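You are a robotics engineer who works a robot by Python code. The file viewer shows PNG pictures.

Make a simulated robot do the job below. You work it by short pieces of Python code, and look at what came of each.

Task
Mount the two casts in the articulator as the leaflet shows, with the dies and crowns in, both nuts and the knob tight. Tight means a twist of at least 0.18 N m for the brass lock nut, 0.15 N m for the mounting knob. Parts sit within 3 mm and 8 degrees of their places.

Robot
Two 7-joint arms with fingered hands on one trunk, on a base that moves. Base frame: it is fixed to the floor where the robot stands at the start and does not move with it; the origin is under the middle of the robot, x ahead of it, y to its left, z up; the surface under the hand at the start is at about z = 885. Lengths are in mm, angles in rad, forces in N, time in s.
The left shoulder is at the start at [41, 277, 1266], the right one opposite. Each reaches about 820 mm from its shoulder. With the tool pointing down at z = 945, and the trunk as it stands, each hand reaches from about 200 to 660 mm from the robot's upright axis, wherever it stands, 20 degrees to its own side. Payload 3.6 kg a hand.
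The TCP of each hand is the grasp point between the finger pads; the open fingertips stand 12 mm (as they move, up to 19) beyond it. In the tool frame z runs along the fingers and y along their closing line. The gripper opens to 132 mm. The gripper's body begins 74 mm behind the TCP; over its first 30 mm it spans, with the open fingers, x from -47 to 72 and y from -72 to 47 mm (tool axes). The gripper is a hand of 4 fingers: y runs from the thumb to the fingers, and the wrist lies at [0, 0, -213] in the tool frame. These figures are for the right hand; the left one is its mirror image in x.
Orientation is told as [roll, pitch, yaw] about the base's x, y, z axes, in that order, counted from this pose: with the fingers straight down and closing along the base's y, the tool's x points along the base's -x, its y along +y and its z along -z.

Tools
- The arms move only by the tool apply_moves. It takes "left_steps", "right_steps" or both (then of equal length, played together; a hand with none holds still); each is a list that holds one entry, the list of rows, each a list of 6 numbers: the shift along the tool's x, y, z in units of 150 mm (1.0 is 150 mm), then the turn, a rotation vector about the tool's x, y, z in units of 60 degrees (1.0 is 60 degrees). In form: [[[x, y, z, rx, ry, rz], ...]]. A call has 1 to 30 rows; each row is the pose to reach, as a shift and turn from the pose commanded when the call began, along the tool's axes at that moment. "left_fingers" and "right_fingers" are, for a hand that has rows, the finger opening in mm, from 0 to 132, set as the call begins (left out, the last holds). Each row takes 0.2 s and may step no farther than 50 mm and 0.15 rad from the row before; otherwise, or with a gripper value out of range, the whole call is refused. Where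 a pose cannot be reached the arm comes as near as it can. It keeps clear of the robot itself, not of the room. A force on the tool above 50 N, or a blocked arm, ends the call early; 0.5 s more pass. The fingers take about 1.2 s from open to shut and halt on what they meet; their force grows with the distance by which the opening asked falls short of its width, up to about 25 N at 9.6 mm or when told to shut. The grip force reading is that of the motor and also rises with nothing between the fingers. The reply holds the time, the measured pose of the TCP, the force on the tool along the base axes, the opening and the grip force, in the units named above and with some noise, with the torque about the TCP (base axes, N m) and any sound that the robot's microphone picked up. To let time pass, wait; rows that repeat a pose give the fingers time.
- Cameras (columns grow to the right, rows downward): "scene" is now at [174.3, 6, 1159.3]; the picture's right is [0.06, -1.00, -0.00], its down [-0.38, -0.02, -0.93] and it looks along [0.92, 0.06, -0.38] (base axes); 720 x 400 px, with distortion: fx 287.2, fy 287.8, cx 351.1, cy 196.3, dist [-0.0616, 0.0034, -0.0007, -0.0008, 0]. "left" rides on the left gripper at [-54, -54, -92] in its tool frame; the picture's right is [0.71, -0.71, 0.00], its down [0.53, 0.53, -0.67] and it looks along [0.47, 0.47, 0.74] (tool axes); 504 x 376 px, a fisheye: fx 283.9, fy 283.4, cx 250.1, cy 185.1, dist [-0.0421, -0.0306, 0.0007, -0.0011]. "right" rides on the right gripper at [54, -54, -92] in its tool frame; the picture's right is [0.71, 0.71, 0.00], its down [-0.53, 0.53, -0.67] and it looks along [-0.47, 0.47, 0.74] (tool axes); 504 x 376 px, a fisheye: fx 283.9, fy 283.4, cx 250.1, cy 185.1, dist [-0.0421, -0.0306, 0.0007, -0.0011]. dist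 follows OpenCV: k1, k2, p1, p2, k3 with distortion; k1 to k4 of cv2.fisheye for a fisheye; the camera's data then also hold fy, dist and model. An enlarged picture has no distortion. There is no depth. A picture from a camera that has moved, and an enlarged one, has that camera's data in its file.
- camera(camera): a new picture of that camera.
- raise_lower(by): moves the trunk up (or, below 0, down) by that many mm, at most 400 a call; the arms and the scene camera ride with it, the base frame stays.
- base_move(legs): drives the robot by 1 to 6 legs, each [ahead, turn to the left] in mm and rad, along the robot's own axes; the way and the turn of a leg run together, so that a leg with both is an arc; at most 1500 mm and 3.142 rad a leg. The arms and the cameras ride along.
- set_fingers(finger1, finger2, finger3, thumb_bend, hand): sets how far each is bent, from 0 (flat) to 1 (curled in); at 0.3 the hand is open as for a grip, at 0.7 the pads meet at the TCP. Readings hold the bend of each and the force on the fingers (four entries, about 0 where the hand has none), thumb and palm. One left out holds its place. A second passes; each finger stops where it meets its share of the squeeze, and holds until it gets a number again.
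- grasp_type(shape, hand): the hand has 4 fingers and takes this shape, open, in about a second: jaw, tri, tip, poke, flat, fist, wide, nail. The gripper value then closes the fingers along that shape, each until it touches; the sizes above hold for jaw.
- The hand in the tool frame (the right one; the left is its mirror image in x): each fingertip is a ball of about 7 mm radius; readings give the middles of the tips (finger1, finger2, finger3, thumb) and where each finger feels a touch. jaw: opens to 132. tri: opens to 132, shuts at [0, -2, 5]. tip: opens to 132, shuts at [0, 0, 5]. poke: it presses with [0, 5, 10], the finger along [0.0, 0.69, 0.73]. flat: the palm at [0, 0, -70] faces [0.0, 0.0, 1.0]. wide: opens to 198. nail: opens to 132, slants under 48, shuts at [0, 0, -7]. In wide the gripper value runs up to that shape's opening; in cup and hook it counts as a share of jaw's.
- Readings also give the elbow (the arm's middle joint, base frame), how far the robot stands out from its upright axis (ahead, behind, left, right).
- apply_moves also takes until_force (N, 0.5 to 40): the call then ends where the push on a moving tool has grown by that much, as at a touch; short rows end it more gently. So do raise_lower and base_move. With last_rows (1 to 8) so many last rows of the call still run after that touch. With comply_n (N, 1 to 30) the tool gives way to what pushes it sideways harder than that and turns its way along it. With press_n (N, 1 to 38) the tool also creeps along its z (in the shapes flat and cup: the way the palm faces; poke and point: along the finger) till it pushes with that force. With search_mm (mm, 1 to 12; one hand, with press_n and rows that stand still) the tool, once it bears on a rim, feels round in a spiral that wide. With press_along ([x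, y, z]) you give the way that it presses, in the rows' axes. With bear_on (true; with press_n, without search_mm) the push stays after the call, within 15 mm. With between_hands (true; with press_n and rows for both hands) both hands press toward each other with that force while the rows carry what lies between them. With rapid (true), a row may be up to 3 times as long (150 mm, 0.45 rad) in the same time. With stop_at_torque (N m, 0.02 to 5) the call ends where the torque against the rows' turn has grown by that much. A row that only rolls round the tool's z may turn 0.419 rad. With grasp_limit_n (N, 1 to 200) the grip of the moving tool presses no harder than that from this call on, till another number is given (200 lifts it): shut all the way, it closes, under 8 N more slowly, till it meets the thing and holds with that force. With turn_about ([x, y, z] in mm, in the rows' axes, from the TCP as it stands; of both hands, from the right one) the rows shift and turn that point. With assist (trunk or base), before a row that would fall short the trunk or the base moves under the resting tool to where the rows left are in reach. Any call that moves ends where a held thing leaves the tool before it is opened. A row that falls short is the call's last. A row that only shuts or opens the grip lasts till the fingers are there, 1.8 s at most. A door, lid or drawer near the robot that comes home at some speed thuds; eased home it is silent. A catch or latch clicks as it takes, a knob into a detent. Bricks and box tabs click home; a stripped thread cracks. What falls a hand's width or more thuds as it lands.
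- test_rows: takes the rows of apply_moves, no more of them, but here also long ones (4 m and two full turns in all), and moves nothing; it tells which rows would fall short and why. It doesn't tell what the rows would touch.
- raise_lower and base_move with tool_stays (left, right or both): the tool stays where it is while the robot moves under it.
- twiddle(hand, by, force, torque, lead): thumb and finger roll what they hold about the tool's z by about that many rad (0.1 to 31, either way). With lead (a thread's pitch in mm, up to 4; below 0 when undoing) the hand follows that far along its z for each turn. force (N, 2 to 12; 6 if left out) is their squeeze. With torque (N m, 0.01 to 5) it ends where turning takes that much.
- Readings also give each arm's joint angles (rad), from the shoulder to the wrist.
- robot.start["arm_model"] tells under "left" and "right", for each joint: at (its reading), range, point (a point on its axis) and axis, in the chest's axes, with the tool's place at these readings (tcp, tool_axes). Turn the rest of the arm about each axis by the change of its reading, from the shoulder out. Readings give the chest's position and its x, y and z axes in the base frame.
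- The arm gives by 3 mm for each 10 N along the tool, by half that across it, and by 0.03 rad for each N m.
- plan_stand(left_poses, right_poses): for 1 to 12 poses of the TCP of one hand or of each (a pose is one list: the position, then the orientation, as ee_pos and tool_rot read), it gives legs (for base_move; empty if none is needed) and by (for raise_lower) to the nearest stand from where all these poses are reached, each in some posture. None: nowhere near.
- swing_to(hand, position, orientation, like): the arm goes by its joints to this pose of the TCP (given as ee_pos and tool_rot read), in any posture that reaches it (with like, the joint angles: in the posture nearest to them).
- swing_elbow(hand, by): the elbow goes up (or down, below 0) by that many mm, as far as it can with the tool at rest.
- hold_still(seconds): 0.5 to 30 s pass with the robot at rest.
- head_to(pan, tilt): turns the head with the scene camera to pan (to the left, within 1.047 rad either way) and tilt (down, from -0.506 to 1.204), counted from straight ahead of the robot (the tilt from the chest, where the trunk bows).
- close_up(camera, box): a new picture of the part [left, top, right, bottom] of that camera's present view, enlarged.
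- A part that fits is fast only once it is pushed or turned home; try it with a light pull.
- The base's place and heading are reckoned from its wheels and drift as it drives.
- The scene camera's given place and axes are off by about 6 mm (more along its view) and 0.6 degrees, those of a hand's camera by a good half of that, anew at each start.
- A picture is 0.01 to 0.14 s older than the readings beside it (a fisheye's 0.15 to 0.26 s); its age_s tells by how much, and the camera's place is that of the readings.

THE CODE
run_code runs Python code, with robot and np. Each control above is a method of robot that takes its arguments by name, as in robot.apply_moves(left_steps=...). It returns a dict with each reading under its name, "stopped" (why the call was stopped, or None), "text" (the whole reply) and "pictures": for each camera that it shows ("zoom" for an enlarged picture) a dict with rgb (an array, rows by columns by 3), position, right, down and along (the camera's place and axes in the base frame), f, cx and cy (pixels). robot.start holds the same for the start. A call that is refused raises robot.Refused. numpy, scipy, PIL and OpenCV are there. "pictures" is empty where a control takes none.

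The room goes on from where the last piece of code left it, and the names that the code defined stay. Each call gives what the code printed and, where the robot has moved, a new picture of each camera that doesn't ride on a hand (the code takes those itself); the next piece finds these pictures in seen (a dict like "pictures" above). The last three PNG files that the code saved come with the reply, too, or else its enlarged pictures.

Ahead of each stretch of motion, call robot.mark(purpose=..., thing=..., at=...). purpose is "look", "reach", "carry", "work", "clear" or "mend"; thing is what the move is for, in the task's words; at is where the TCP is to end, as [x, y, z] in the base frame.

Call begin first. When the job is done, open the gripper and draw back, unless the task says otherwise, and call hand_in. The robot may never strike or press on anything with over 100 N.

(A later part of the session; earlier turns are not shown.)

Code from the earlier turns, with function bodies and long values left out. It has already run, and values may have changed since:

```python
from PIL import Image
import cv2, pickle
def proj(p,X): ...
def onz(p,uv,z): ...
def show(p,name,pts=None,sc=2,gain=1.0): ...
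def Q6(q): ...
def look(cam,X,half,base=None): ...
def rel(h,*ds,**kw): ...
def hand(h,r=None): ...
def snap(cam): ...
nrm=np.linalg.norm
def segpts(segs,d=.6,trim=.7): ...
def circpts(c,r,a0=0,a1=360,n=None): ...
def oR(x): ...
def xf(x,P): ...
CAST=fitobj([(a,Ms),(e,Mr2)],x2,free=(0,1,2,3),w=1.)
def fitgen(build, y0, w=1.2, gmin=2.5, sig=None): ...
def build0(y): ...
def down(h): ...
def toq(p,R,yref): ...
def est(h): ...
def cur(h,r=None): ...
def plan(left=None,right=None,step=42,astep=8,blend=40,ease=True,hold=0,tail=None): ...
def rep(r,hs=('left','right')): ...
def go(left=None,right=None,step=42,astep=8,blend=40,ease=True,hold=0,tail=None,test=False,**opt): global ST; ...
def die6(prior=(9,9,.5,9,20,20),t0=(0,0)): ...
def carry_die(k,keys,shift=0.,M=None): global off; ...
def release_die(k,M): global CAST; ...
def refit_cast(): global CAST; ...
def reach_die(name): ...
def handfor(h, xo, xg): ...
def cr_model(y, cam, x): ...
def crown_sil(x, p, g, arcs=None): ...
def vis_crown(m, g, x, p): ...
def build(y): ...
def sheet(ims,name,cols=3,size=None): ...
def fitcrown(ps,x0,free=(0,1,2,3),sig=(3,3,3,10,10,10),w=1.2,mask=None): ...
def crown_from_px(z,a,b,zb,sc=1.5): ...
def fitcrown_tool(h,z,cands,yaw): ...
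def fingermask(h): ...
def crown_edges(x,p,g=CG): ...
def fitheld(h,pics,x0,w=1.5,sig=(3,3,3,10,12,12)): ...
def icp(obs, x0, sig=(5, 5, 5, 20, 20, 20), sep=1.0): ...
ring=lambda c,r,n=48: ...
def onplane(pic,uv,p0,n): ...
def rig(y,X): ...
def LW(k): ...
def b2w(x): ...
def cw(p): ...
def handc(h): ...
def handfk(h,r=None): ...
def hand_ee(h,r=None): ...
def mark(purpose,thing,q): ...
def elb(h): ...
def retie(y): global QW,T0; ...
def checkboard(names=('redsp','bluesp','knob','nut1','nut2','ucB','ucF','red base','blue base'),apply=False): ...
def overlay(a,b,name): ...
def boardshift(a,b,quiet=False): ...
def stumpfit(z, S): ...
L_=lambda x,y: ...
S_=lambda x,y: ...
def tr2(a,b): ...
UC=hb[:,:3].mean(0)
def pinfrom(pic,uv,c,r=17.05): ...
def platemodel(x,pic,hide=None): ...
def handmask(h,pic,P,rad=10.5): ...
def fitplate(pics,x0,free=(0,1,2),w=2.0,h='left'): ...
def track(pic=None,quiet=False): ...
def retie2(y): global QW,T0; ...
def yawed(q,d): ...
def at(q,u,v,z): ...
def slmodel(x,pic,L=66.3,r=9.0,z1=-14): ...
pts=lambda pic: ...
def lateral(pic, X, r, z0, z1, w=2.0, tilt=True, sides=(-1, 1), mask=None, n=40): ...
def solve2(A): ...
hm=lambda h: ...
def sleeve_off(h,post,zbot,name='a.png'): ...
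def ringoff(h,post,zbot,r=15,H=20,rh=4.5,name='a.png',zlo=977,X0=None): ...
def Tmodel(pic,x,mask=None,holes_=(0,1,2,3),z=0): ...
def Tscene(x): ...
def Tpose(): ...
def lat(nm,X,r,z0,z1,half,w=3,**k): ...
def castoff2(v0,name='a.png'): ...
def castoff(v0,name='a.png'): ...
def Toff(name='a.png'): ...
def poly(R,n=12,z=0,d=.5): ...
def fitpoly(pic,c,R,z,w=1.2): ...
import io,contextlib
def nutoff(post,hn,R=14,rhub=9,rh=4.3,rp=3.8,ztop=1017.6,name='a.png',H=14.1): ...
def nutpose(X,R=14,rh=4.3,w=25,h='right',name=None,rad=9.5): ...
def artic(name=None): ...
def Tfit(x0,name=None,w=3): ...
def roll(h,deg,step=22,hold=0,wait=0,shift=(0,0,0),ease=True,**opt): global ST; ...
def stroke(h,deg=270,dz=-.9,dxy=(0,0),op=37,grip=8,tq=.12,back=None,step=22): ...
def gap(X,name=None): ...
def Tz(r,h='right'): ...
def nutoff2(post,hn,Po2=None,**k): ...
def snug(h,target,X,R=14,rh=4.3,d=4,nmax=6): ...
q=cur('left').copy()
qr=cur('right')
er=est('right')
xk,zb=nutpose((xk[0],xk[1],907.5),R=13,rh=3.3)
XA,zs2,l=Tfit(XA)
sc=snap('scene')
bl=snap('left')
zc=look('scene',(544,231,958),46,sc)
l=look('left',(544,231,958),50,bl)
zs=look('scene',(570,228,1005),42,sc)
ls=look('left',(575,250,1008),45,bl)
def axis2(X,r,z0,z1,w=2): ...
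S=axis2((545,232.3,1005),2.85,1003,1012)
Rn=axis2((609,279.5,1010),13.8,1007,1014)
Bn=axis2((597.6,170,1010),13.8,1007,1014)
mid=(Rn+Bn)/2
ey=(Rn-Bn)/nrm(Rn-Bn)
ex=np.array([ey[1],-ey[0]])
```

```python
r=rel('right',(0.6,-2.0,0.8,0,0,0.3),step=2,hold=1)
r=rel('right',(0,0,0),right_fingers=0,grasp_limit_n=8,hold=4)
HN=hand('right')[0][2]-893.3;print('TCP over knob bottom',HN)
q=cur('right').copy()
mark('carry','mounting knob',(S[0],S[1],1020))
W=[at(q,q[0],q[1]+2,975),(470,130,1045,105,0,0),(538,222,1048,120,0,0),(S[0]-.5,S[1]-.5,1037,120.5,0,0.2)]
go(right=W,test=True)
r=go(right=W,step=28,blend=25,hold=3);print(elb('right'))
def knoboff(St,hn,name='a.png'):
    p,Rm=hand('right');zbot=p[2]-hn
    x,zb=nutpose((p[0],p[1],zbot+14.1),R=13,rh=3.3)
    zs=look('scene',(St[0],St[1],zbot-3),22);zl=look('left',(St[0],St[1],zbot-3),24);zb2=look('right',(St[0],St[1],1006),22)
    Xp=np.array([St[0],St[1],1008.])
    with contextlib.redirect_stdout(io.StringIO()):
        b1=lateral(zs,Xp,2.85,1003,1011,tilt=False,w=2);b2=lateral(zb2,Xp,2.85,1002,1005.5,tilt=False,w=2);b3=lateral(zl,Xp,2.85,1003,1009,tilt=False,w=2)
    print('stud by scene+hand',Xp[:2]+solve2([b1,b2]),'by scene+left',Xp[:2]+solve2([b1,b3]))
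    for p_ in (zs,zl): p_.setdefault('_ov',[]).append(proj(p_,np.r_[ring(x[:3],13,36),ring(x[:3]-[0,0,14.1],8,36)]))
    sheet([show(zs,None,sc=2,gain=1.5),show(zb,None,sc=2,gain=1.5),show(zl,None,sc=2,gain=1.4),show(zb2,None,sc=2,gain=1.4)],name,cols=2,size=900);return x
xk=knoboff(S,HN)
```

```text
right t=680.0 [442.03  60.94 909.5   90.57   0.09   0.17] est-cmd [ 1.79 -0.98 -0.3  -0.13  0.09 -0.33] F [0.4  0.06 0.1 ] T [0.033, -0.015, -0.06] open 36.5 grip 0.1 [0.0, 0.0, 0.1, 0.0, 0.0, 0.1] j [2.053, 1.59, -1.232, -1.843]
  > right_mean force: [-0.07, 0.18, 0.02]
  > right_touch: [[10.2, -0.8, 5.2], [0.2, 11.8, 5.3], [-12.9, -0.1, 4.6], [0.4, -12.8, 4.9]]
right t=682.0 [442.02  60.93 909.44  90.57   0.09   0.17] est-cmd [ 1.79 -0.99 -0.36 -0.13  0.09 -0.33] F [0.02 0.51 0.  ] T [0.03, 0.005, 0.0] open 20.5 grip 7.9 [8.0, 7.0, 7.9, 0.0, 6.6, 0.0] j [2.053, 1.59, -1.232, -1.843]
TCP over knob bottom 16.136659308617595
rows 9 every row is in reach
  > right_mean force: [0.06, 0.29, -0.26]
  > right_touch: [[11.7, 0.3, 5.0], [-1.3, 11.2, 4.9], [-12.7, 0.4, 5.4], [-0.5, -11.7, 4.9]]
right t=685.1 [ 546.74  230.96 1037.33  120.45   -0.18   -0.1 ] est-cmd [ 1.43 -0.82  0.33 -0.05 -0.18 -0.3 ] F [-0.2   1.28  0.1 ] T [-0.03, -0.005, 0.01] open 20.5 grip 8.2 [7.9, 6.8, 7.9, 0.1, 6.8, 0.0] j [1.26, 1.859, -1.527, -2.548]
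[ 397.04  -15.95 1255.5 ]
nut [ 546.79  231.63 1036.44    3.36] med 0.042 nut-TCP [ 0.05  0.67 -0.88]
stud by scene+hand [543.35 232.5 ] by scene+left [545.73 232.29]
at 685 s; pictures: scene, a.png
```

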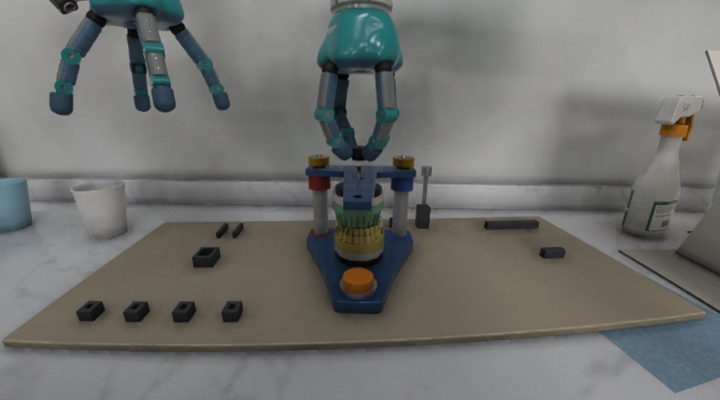

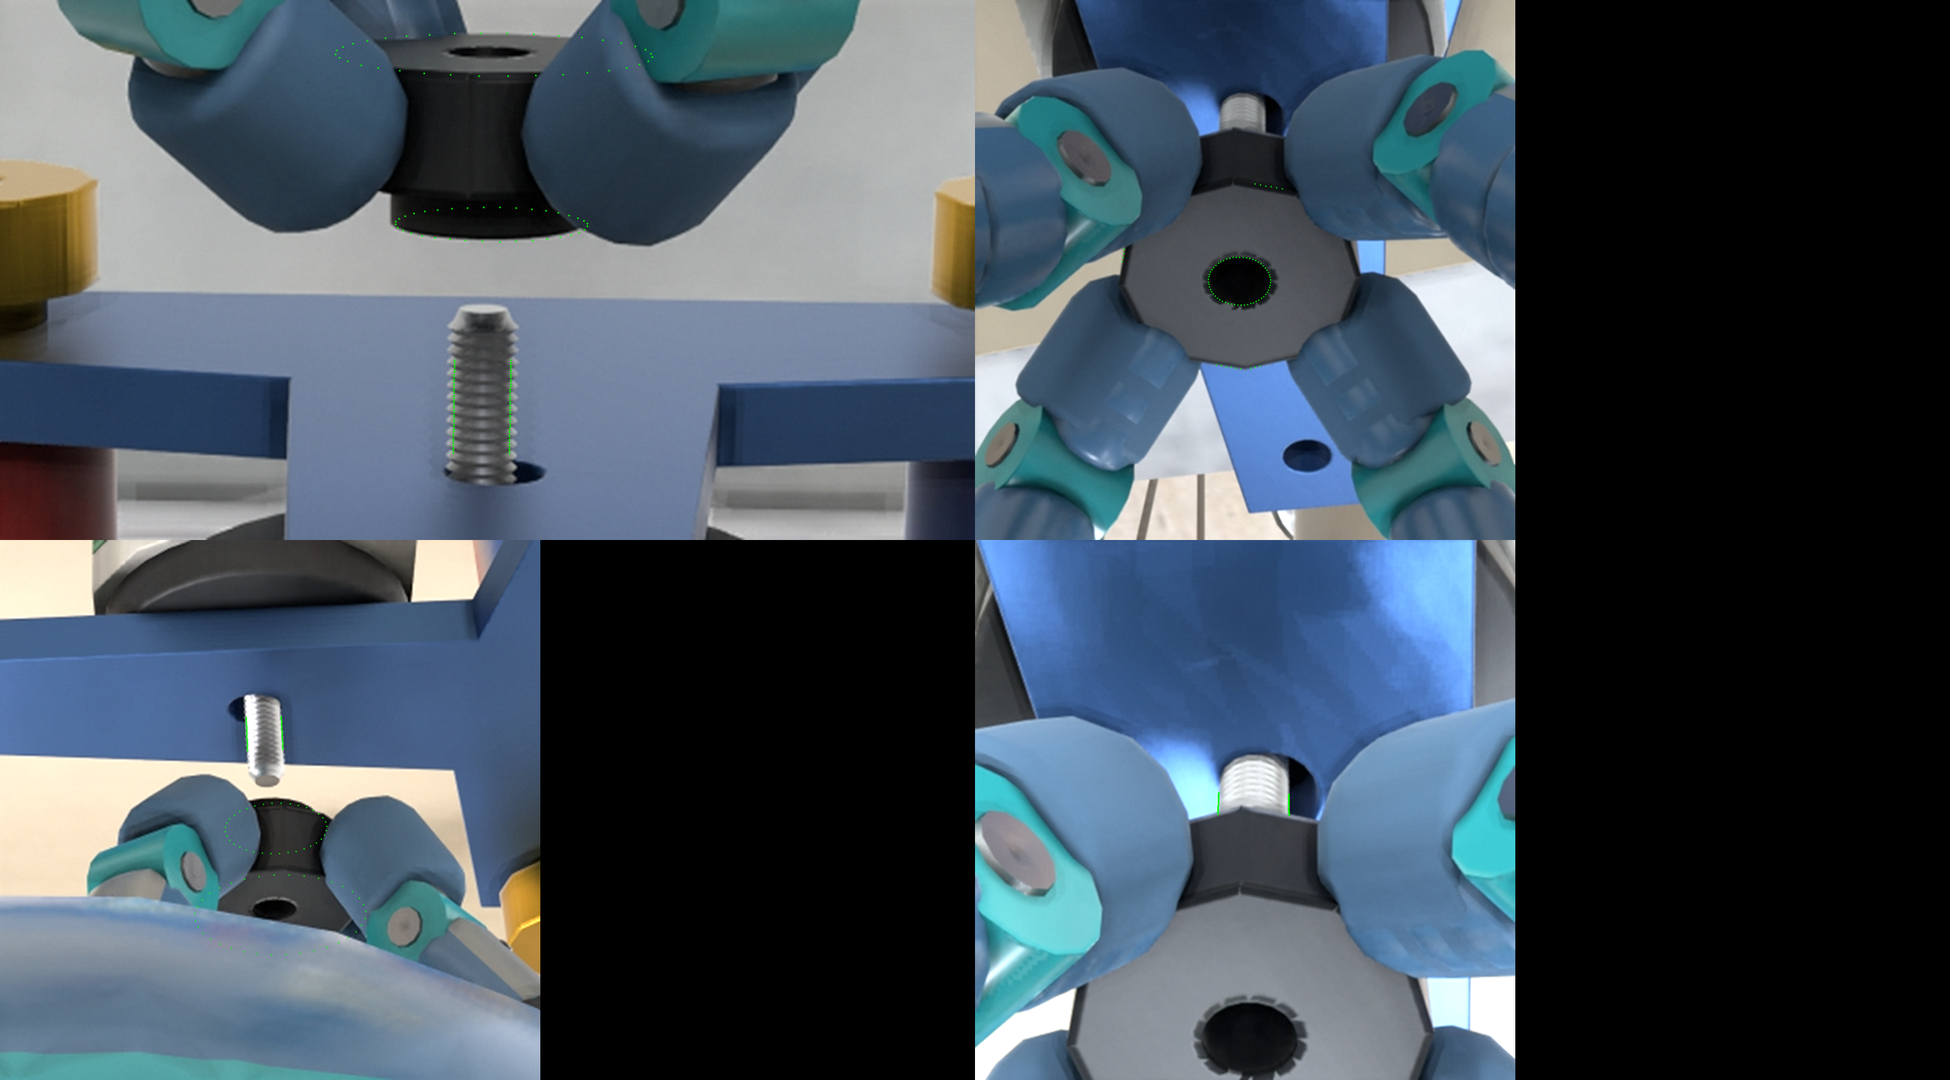

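```python
def holeoff(St,ztop,rh=3.3,rs=2.85,z0=1003,z1=1009,X0=None,name='a.png'):
    p,Rm=hand('right');X0=np.array([p[0],p[1]+.6,ztop]) if X0 is None else np.array(X0,float)
    zs=look('scene',(St[0],St[1],ztop-14),20);zl=look('left',(St[0],St[1],ztop-14),22);Xp=np.array([St[0],St[1],1008.]);A=[];B=[]
    with contextlib.redirect_stdout(io.StringIO()):
        for pic in (zs,zl):
            d=X0[:2]-pic['position'][:2];d/=nrm(d);nv=np.array([-d[1],d[0],0]);P,T=circpts((0,0,0),rh,n=60)
            y=fitgen(lambda y:[(pic,X0+P+y[0]*nv+np.array([0,0,y[1]]),T)],[0,0],w=1.6,gmin=1.5)
            A.append((nv[:2],y[0]));B.append(lateral(pic,Xp,rs,z0,z1,tilt=False,w=2))
    K=X0[:2]+solve2(A);S_=Xp[:2]+solve2(B);print('knob',K,'stud',S_,'knob-stud',K-S_)
    sheet([show(zs,None,sc=2,gain=1.6),show(zl,None,sc=2,gain=1.5)],name,cols=2,size=900);return K-S_
r=rel('right',(-0.3,0.45,-5.3),step=2.5,hold=2)
off=holeoff((545.7,232.3),hand('right')[0][2]-.8)
```

```text
> right_mean force: [-0.06, -0.09, -0.16]
  > right_touch: [[11.1, -0.4, 5.1], [0.6, 11.7, 5.4], [-13.2, 0.9, 4.9], [-0.4, -11.4, 5.5]]
right t=686.4 [ 546.5   232.47 1031.81  120.42   -0.23   -0.08] est-cmd [ 1.48  0.24  0.11 -0.08 -0.23 -0.28] F [ 0.72 -0.7  -0.6 ] T [-0.028, -0.014, 0.01] open 20.5 grip 7.4 [7.9, 6.8, 7.9, 0.0, 6.7, 0.0] j [1.26, 1.852, -1.52, -2.546]
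knob [546.05 233.34] stud [545.31 232.21] knob-stud [0.75 1.12]
at 686 s; pictures: scene, a.png
```

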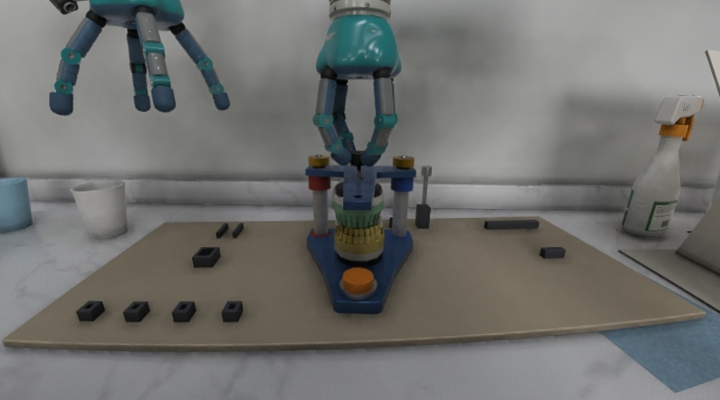

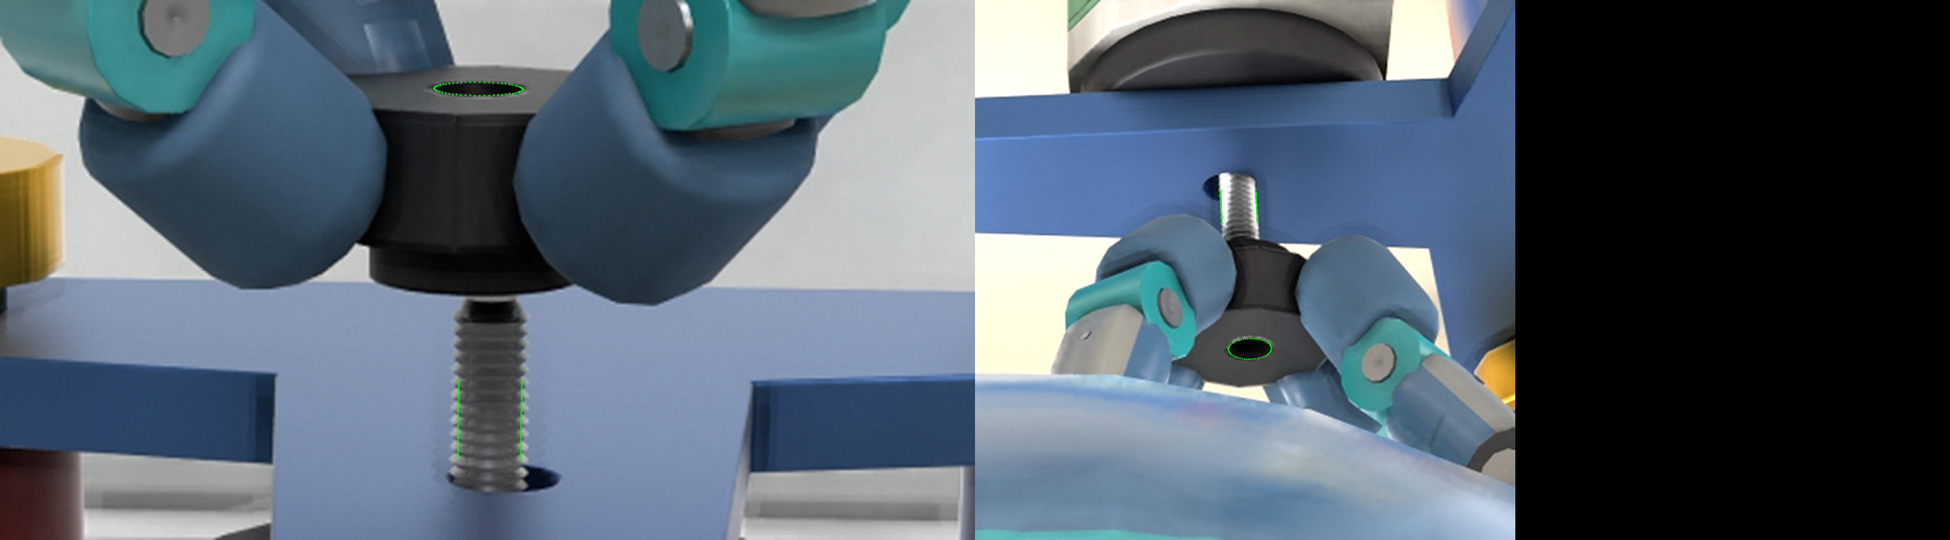

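```python
r=rel('right',(-0.7,-0.9,0),step=1,hold=2)
off=holeoff((545.4,232.2),hand('right')[0][2]-.8,name='b.png')
c_=-off*.7 if nrm(off)>.5 else np.zeros(2)
r=rel('right',(c_[0],c_[1],-.8),step=1,tail=[1,1,1,1.5,1.5,1.5,1.5,1,1,1,1],until_force=3)
print('knob bottom',hand('right')[0][2]-15)
zs=look('scene',(545,232,1010),24);zl=look('left',(545,232,1008),26)
sheet([show(zs,None,sc=2,gain=1.6),show(zl,None,sc=2,gain=1.5)],'a.png',cols=2,size=900)
```

```text
> right_mean force: [0.31, 0.11, -0.01]
  > right_touch: [[10.6, 1.0, 4.6], [0.1, 11.8, 5.2], [-12.6, -0.2, 4.9], [0.3, -12.5, 5.0]]
right t=687.7 [ 546.49  231.69 1031.66  120.46   -0.18   -0.1 ] est-cmd [ 2.18  0.36 -0.04 -0.04 -0.18 -0.3 ] F [ 0.91 -0.67 -0.2 ] T [-0.036, -0.026, -0.01] open 20.5 grip 8.0 [7.8, 7.0, 7.6, 0.1, 6.8, 0.0] j [1.264, 1.85, -1.518, -2.546]
knob [545.96 232.35] stud [545.31 232.21] knob-stud [0.65 0.14]
STOPPED: stopped in row 12 (right hand): the force on the tool changed by as much as was asked; the commanded pose now lies on the row's line, as far along as the tool got
  > right_touch: [[11.2, 0.0, 5.4], [0.3, 12.7, 5.1], [-12.7, -0.3, 5.8], [-0.3, -12.0, 4.9]]
right t=690.8 [ 544.58  231.54 1020.    120.4    -0.2    -0.11] est-cmd [ 0.72  0.32  2.1  -0.1  -0.2  -0.31] F [ 0.92 -0.06  1.5 ] T [0.01, 0.002, -0.01] open 20.4 grip 8.1 [8.0, 6.6, 7.7, 0.0, 7.2, 0.0] j [1.281, 1.834, -1.503, -2.532]
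knob bottom 1005.0039601345832
at 691 s; pictures: scene, b.png, a.png
```

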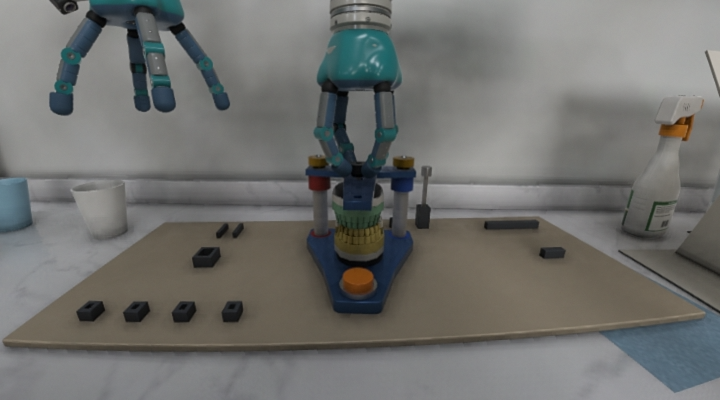

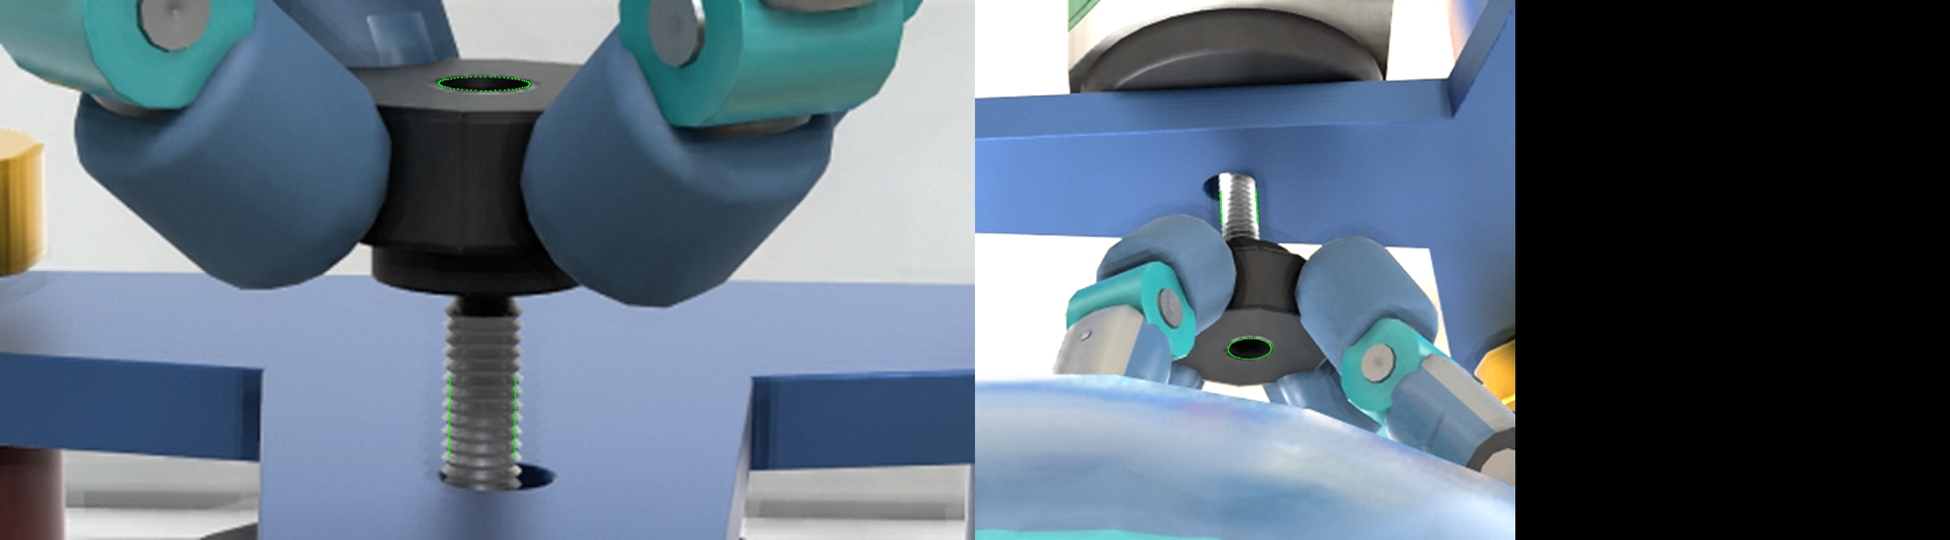

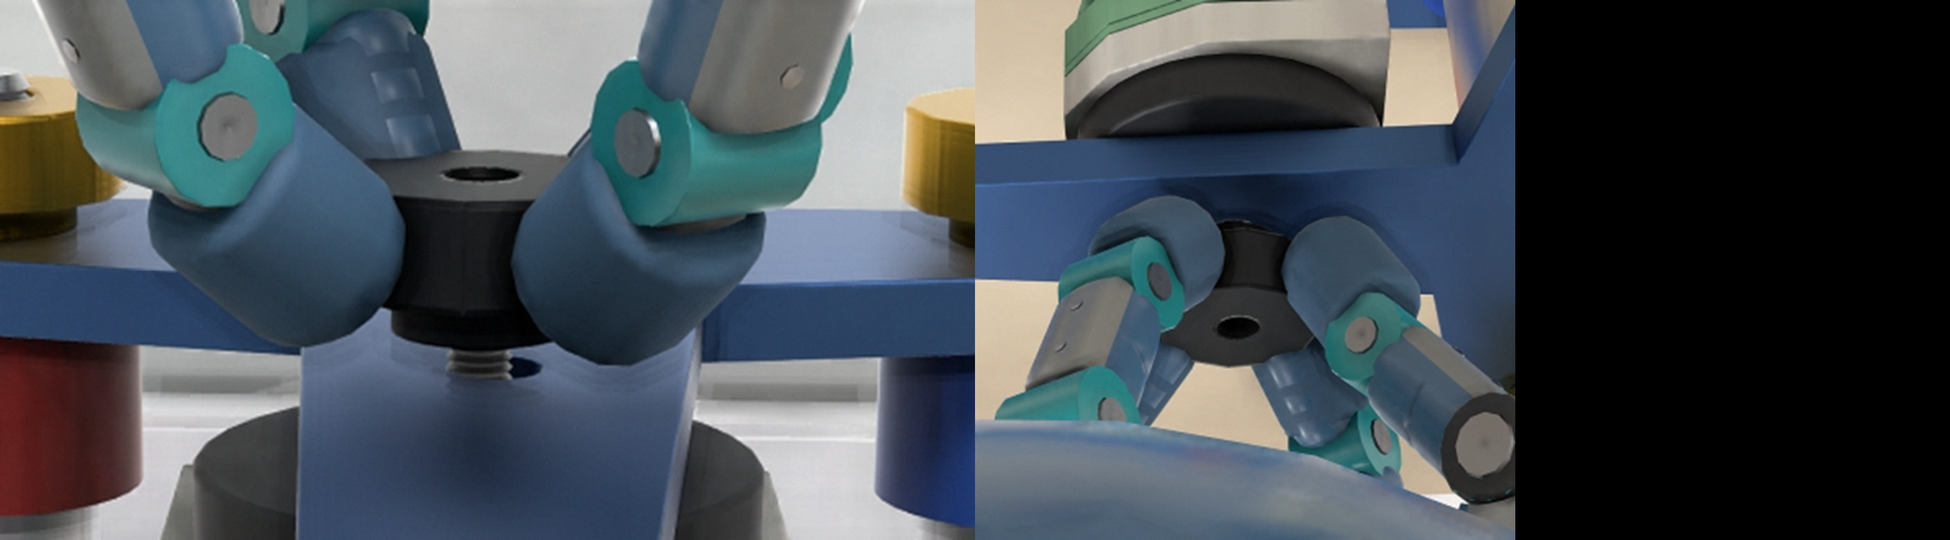

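```python
print(np.array(CAST) if not isinstance(CAST,(tuple,dict)) else [np.shape(c) for c in CAST]); print(UC if np.size(UC)<60 else np.shape(UC))
```

```text
[533.58 225.3  934.87 179.73   0.     0.  ]
[510.48 500.07 926.7 ]
at 691 s; pictures: none, as the robot has not moved
```

```python
Wl=l['rgb'].shape[1];unr=lambda p_:np.array([Wl-1-p_[0]/2,l['rgb'].shape[0]-1-p_[1]/2])
def loc(P): return np.array([(P[:2]-S)@ex,(P[:2]-S)@ey])
for z_,pts in ((985.3,[(208,500),(530,487),(712,427),(782,355)]),(977.3,[(217,570),(535,560),(708,503),(782,430)]),(967.3,[(228,652),(537,642),(706,583)])):
    print(z_,[np.round(loc(onz(l,unr(p_),z_)),1).tolist() for p_ in pts])
for z_ in (967.3,968.3): print(z_,[np.round(loc(onz(zc,np.array(p_)/2,z_)),1).tolist() for p_ in [(453,318),(513,365),(626,392),(795,395),(905,372),(962,328)]])
```

```text
985.3 [[24.5, 31.9], [-4.6, 30.3], [-21.4, 21.2], [-28.2, 9.7]]
977.3 [[24.5, 31.7], [-4.9, 30.5], [-21.0, 22.0], [-28.4, 10.4]]
967.3 [[24.4, 31.1], [-4.8, 30.0], [-20.9, 21.1]]
967.3 [[-4.5, 29.3], [-19.2, 21.2], [-26.6, 8.4], [-26.4, -9.6], [-18.9, -21.7], [-4.5, -28.8]]
968.3 [[-7.3, 29.0], [-21.8, 21.0], [-29.1, 8.3], [-29.0, -9.6], [-21.5, -21.5], [-7.2, -28.6]]
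at 691 s; pictures: none, as the robot has not moved
```

```python
CO=np.array([(25,29),(-5,29),(-20.5,21),(-28,9),(-28,-9),(-20.5,-21),(-5,-29),(25,-29)],float)
def seg(i,j,z): return ((*CO[i],z),(*CO[j],z))
def vert(i,z0,z1): return ((*CO[i],z0),(*CO[i],z1))
def casts(xu,xl,name='a.png',w=2.2):
    sc=snap('scene');bl=snap('left');zc_=look('scene',(xl[0],xl[1],950),46,sc);l_=look('left',(xl[0],xl[1],958),52,bl)
    # z=0 at the white band's border to the coloured body
    us=segpts([seg(1,2,0),seg(5,6,0),seg(1,2,-9.6),seg(2,3,-9.6),seg(3,4,-9.6),seg(4,5,-9.6),seg(5,6,-9.6),vert(1,-9,7),vert(6,-9,7)],d=.4,trim=.8)
    ul=segpts([seg(0,1,0),seg(1,2,0),seg(2,3,0),vert(0,-9,7.5),vert(3,-8,7)],d=.4,trim=.8)
    ls_=segpts([seg(1,2,0),seg(2,3,0),seg(3,4,0),seg(4,5,0),seg(5,6,0),vert(1,-7,10),vert(6,-7,10)],d=.4,trim=.8)
    ll=segpts([seg(0,1,0),seg(1,2,0),seg(2,3,0),vert(0,-7,10),vert(3,-7,10)],d=.4,trim=.8)
    def fit(x0,ms,ml):
        def build(y):
            x=Q6((y[0],y[1],y[2],y[3],0,0));x2=x.copy();x2[2]+=y[4]
            return [(zc_,xf(x,ms[0]),ms[1]@oR(x).T),(l_,xf(x2,ml[0]),ml[1]@oR(x).T)]
        with contextlib.redirect_stdout(io.StringIO()): return fitgen(build,x0,w=w,gmin=1.5,sig=[9,9,3,15,2])
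    yu=fit(xu,us,ul);yl=fit(xl,ls_,ll);a_=np.radians(yl[3]);d=yu[:2]-yl[:2]
    print('upper',yu,'lower',yl,'| upper-lower: fore %.2f left %.2f yaw %.1f'%(d@[np.cos(a_),np.sin(a_)],d@[-np.sin(a_),np.cos(a_)],yu[3]-yl[3]))
    sheet([show(zc_,None,sc=2,gain=1.6),show(l_,None,sc=2,gain=1.4)[::-1,::-1]],name,cols=2,size=950);return yu,yl
yu,yl=casts([545,232,977.6,-5,-.8],[544.2,230.4,923.3,-5.7,-.8])
```

```text
upper [544.85 232.76 977.15  -3.88   0.88] lower [544.46 230.5  923.17  -6.05   0.73] | upper-lower: fore 0.16 left 2.29 yaw 2.2
at 691 s; pictures: a.png
```

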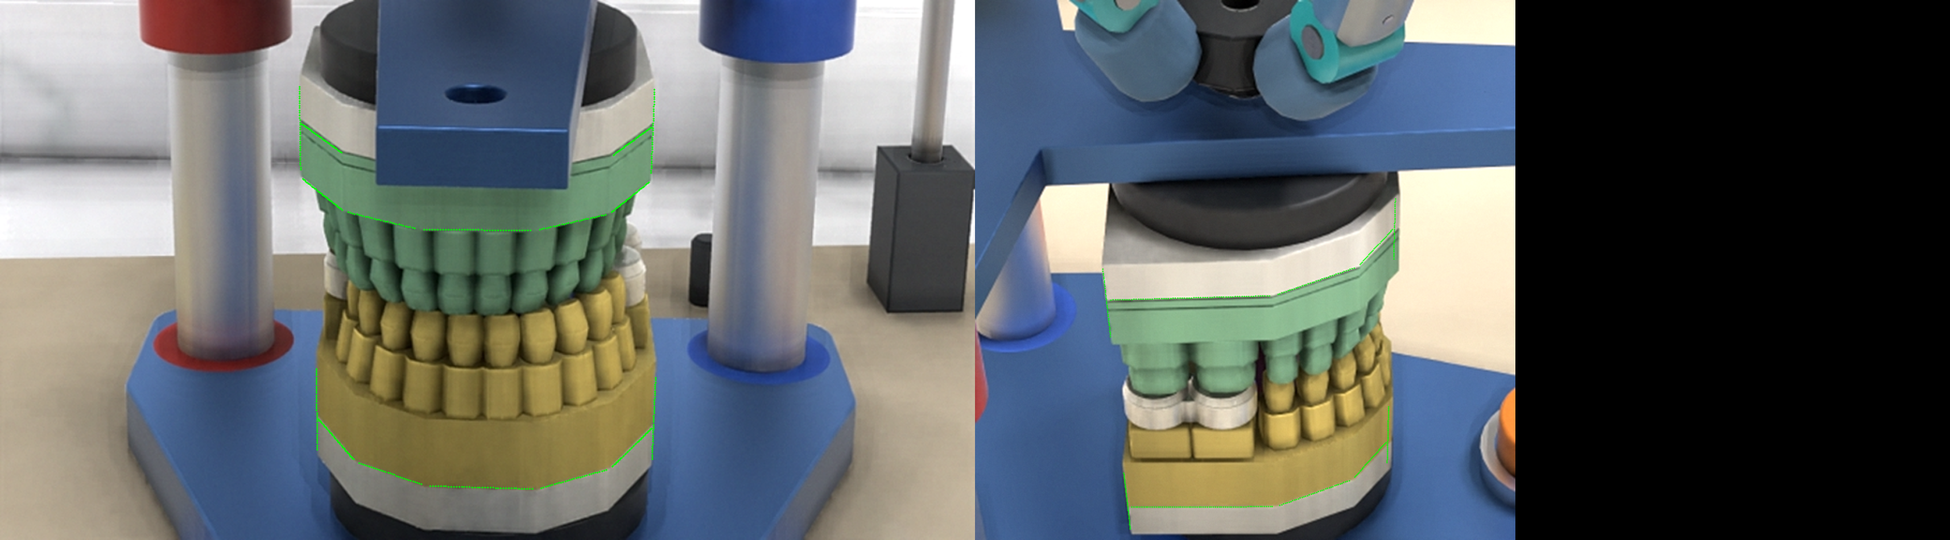

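```python
mark('work','mounting knob',(544,230,1016))
r=rel('right',(-0.5,-2.1,0),step=1.1,hold=1)
yu,yl=casts(yu-[.4,1.8,0,0,0],yl,name='b.png')
r=roll('right',300,stop_at_torque=0.08,hold=1)
yu,yl=casts(yu,yl)
zs=look('scene',(544,231,1008),20);show(zs,'c.png',sc=1,gain=1.6);
```

```text
> right_touch: [[11.0, 0.2, 5.7], [-0.8, 12.0, 5.3], [-13.2, 0.7, 5.3], [-0.3, -12.3, 4.7]]
right t=691.9 [ 544.    230.58 1020.22  120.46   -0.2    -0.07] est-cmd [-0.09  1.14  0.22  0.06 -0.    0.04] F [0.01 1.22 1.4 ] T [-0.008, -0.011, 0.0] open 20.4 grip 8.2 [7.6, 6.6, 8.0, 0.0, 7.3, 0.0] j [1.285, 1.833, -1.503, -2.534]
upper [545.11 231.8  977.18  -3.72   0.81] lower [544.47 230.4  923.13  -6.11   0.65] | upper-lower: fore 0.50 left 1.46 yaw 2.4
  > right_touch: [[11.6, -0.3, 5.2], [0.0, 12.5, 5.2], [-12.8, 0.3, 4.4], [0.0, -12.7, 5.4]]
right t=695.6 [ 544.43  229.12 1019.91 -179.7    -0.08    0.01] est-cmd [ 0.35 -0.32 -0.1  -0.1   0.12  0.12] F [ 0.61  1.92 -0.6 ] T [-0.021, 0.007, 0.05] open 20.5 grip 8.1 [7.2, 6.3, 7.3, 0.0, 7.2, 0.0] j [1.285, 2.402, -1.147, 2.482]
upper [542.69 229.99 977.99  -8.72   1.16] lower [544.57 230.12 923.3   -7.15   0.84] | upper-lower: fore -1.85 left -0.36 yaw -1.6
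at 696 s; pictures: scene, b.png, a.png, c.png
```

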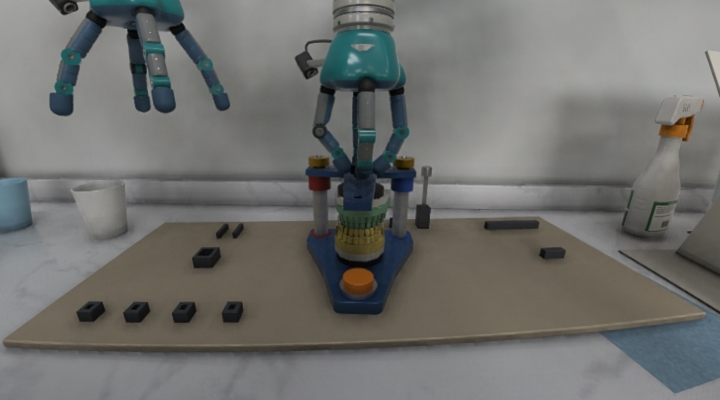

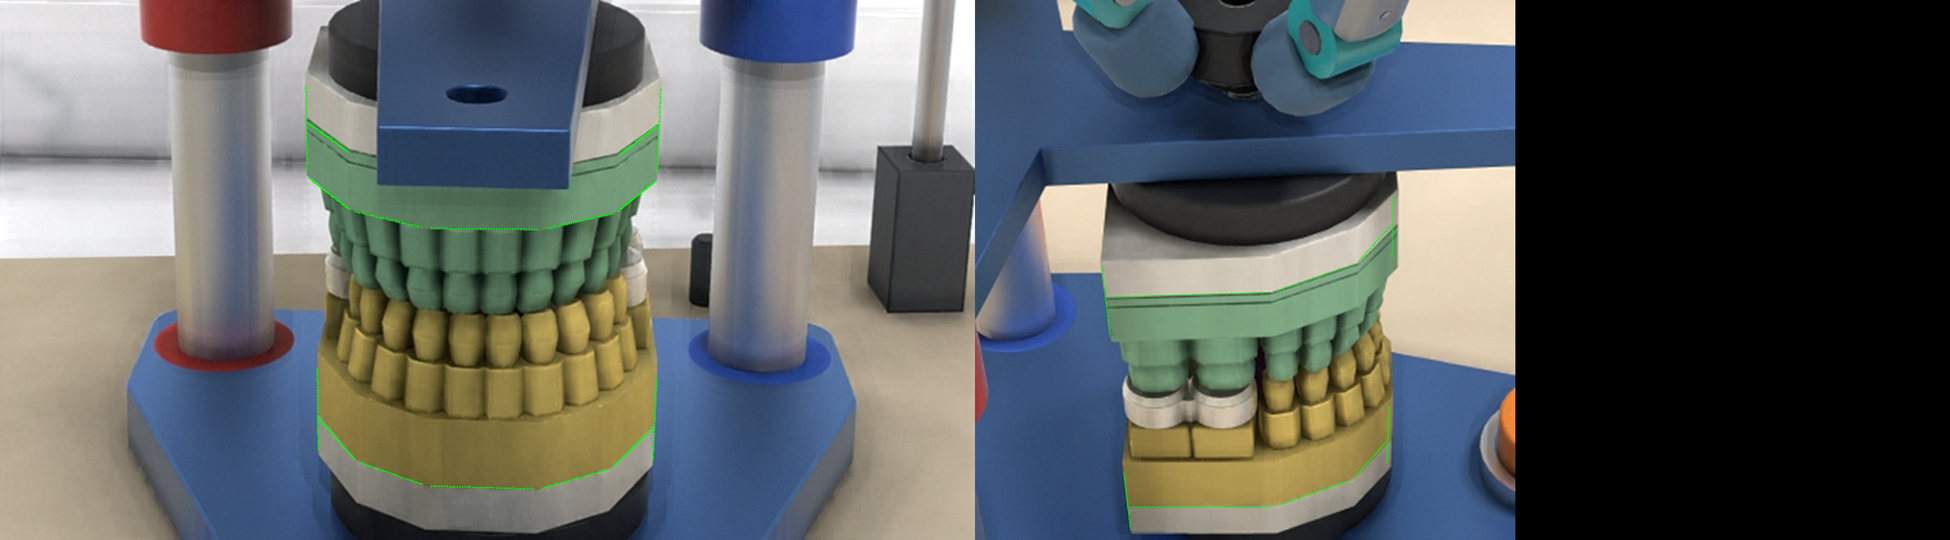

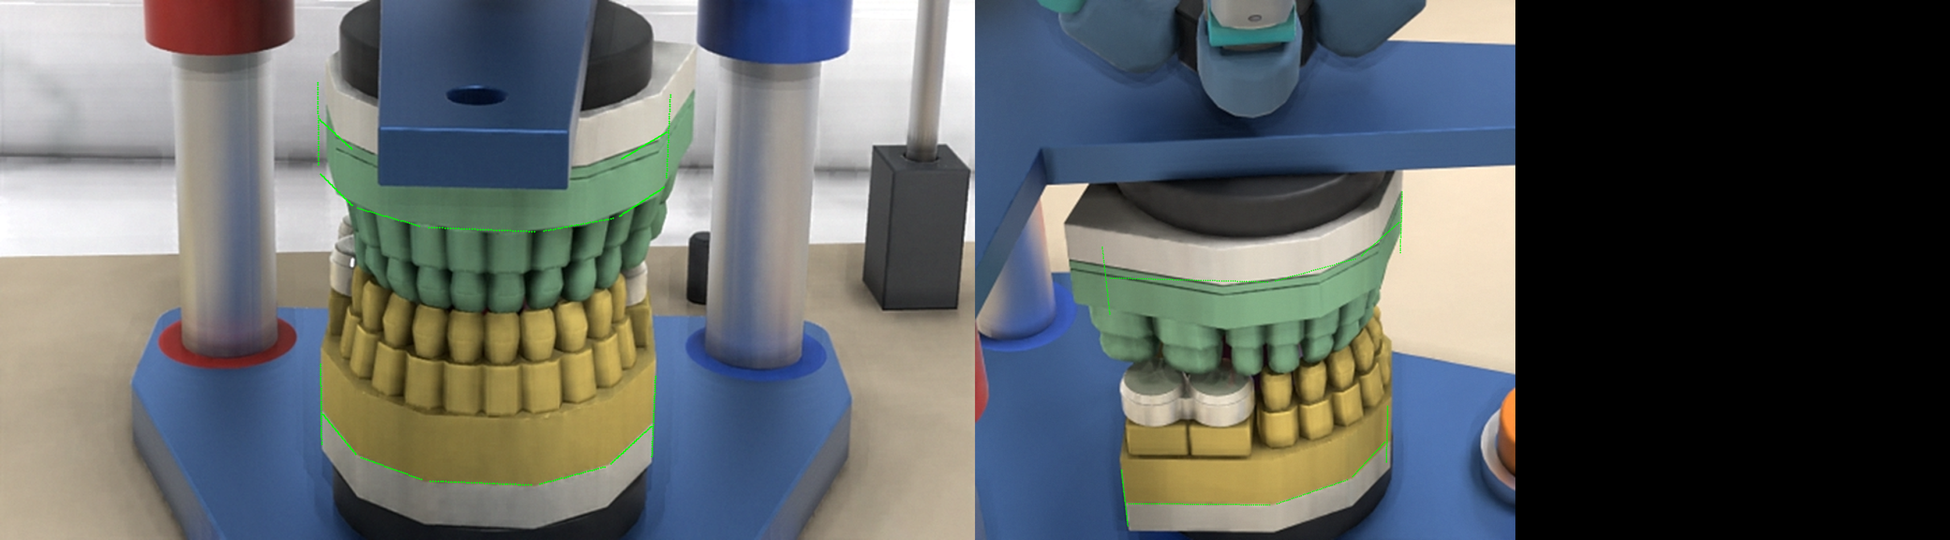

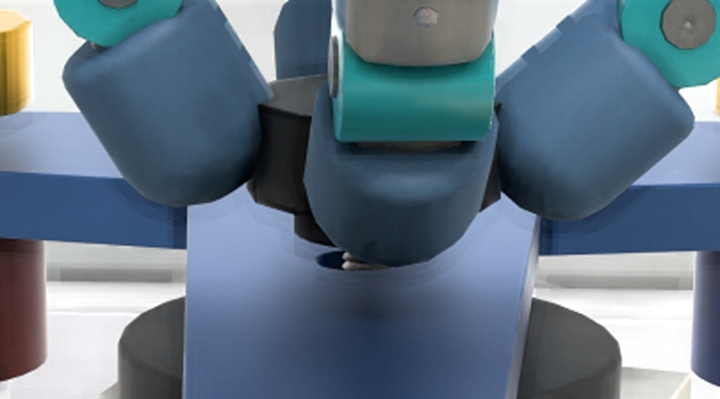

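```python
def casts(xu,xl,name='a.png',w=2.2,search=True):
    sc=snap('scene');bl=snap('left');zc_=look('scene',(xl[0],xl[1],950),46,sc);l_=look('left',(xl[0],xl[1],958),52,bl)
    us=segpts([seg(1,2,0),seg(5,6,0),seg(1,2,-9.6),seg(2,3,-9.6),seg(3,4,-9.6),seg(4,5,-9.6),seg(5,6,-9.6)],d=.4,trim=.8)
    ul=segpts([seg(0,1,0),seg(1,2,0),seg(2,3,0),vert(0,-9,7.5),seg(0,1,-9.6)],d=.4,trim=.8)
    ls_=segpts([seg(1,2,0),seg(2,3,0),seg(3,4,0),seg(4,5,0),seg(5,6,0),vert(1,-7,10),vert(6,-7,10)],d=.4,trim=.8)
    ll=segpts([seg(0,1,0),seg(1,2,0),seg(2,3,0),vert(0,-7,10),vert(3,-7,10)],d=.4,trim=.8)
    zp=look('scene',(xl[0],xl[1],990),34,sc)
    with contextlib.redirect_stdout(io.StringIO()):
        cand=[lateral(zp,(xl[0],xl[1]+dv,990),25.8,987.5,991.5,tilt=False,w=1.2) for dv in (-2,0,2)]
    # plate silhouette by darkness
    g=np.asarray(zp['rgb']).astype(float).mean(2);vv=np.arange(-34,34,.05);P=np.c_[np.full(len(vv),xl[0]),xl[1]+vv,np.full(len(vv),991.)];uv=proj(zp,P).astype(np.float32)
    I=cv2.remap(g.astype(np.float32),uv[None,:,0],uv[None,:,1],cv2.INTER_LINEAR)[0];dark=np.where(I<70)[0];pv=xl[1]+(vv[dark[0]]+vv[dark[-1]])/2
    def fit(x0,ms,ml,sig):
        def build(y):
            x=Q6((y[0],y[1],y[2],y[3],0,0));x2=x.copy();x2[2]+=y[4]
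            return [(zc_,xf(x,ms[0]),ms[1]@oR(x).T),(l_,xf(x2,ml[0]),ml[1]@oR(x).T)]
        buf=io.StringIO();n0=(len(zc_.get('_ov',[])),len(l_.get('_ov',[])))
        with contextlib.redirect_stdout(buf): y=fitgen(build,x0,w=w,gmin=1.5,sig=sig)
        t=buf.getvalue();ov=(zc_['_ov'].pop(),l_['_ov'].pop());return float(t.split('med ')[1].split()[0])*1e5/int(t.split(' n ')[1])**2,y,ov
    yl=fit(xl,ls_,ll,[9,9,3,15,2])
    C=[fit([xu[0],pv,xu[2],xu[3]+d_,yl[1][4]],us,ul,[4,.3,2,15,.3]) for d_ in ((-12,-8,-4,0,4,8,12) if search else (0,))];yu=min(C,key=lambda c:c[0])
    for c in (yu,yl): zc_['_ov'].append(c[2][0]);l_['_ov'].append(c[2][1])
    q_=yu[0];yu,yl=yu[1],yl[1];a_=np.radians(yl[3]);d=yu[:2]-yl[:2]
    print('upper',yu,'q %.3f'%q_,'plate v %.2f'%pv,'lower',yl,'| upper-lower: fore %.2f left %.2f up %.2f yaw %.1f'%(d@[np.cos(a_),np.sin(a_)],d@[-np.sin(a_),np.cos(a_)],yu[2]-yl[2],yu[3]-yl[3]))
    sheet([show(zc_,None,sc=2,gain=1.6),show(l_,None,sc=2,gain=1.4)[::-1,::-1]],name,cols=2,size=950);return yu,yl
yu,yl=casts([544,229,977.5,-24,.8],yl)
l2=look('left',(548,240,955),26);Image.fromarray(np.ascontiguousarray(show(l2,None,sc=2,gain=1.8)[::-1,::-1])).save('b.png')
sheet([np.array(Image.open('l%d.png'%i).convert('RGB')) for i in (1,2,3,4)],'c.png',cols=2,size=960)
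```

```text
upper [544.5  229.96 977.37 -21.72  -1.31] q 0.039 plate v 233.74 lower [544.58 230.12 923.3   -7.13   0.84] | upper-lower: fore -0.06 left -0.17 up 54.07 yaw -14.6
at 696 s; pictures: a.png, b.png, c.png
```

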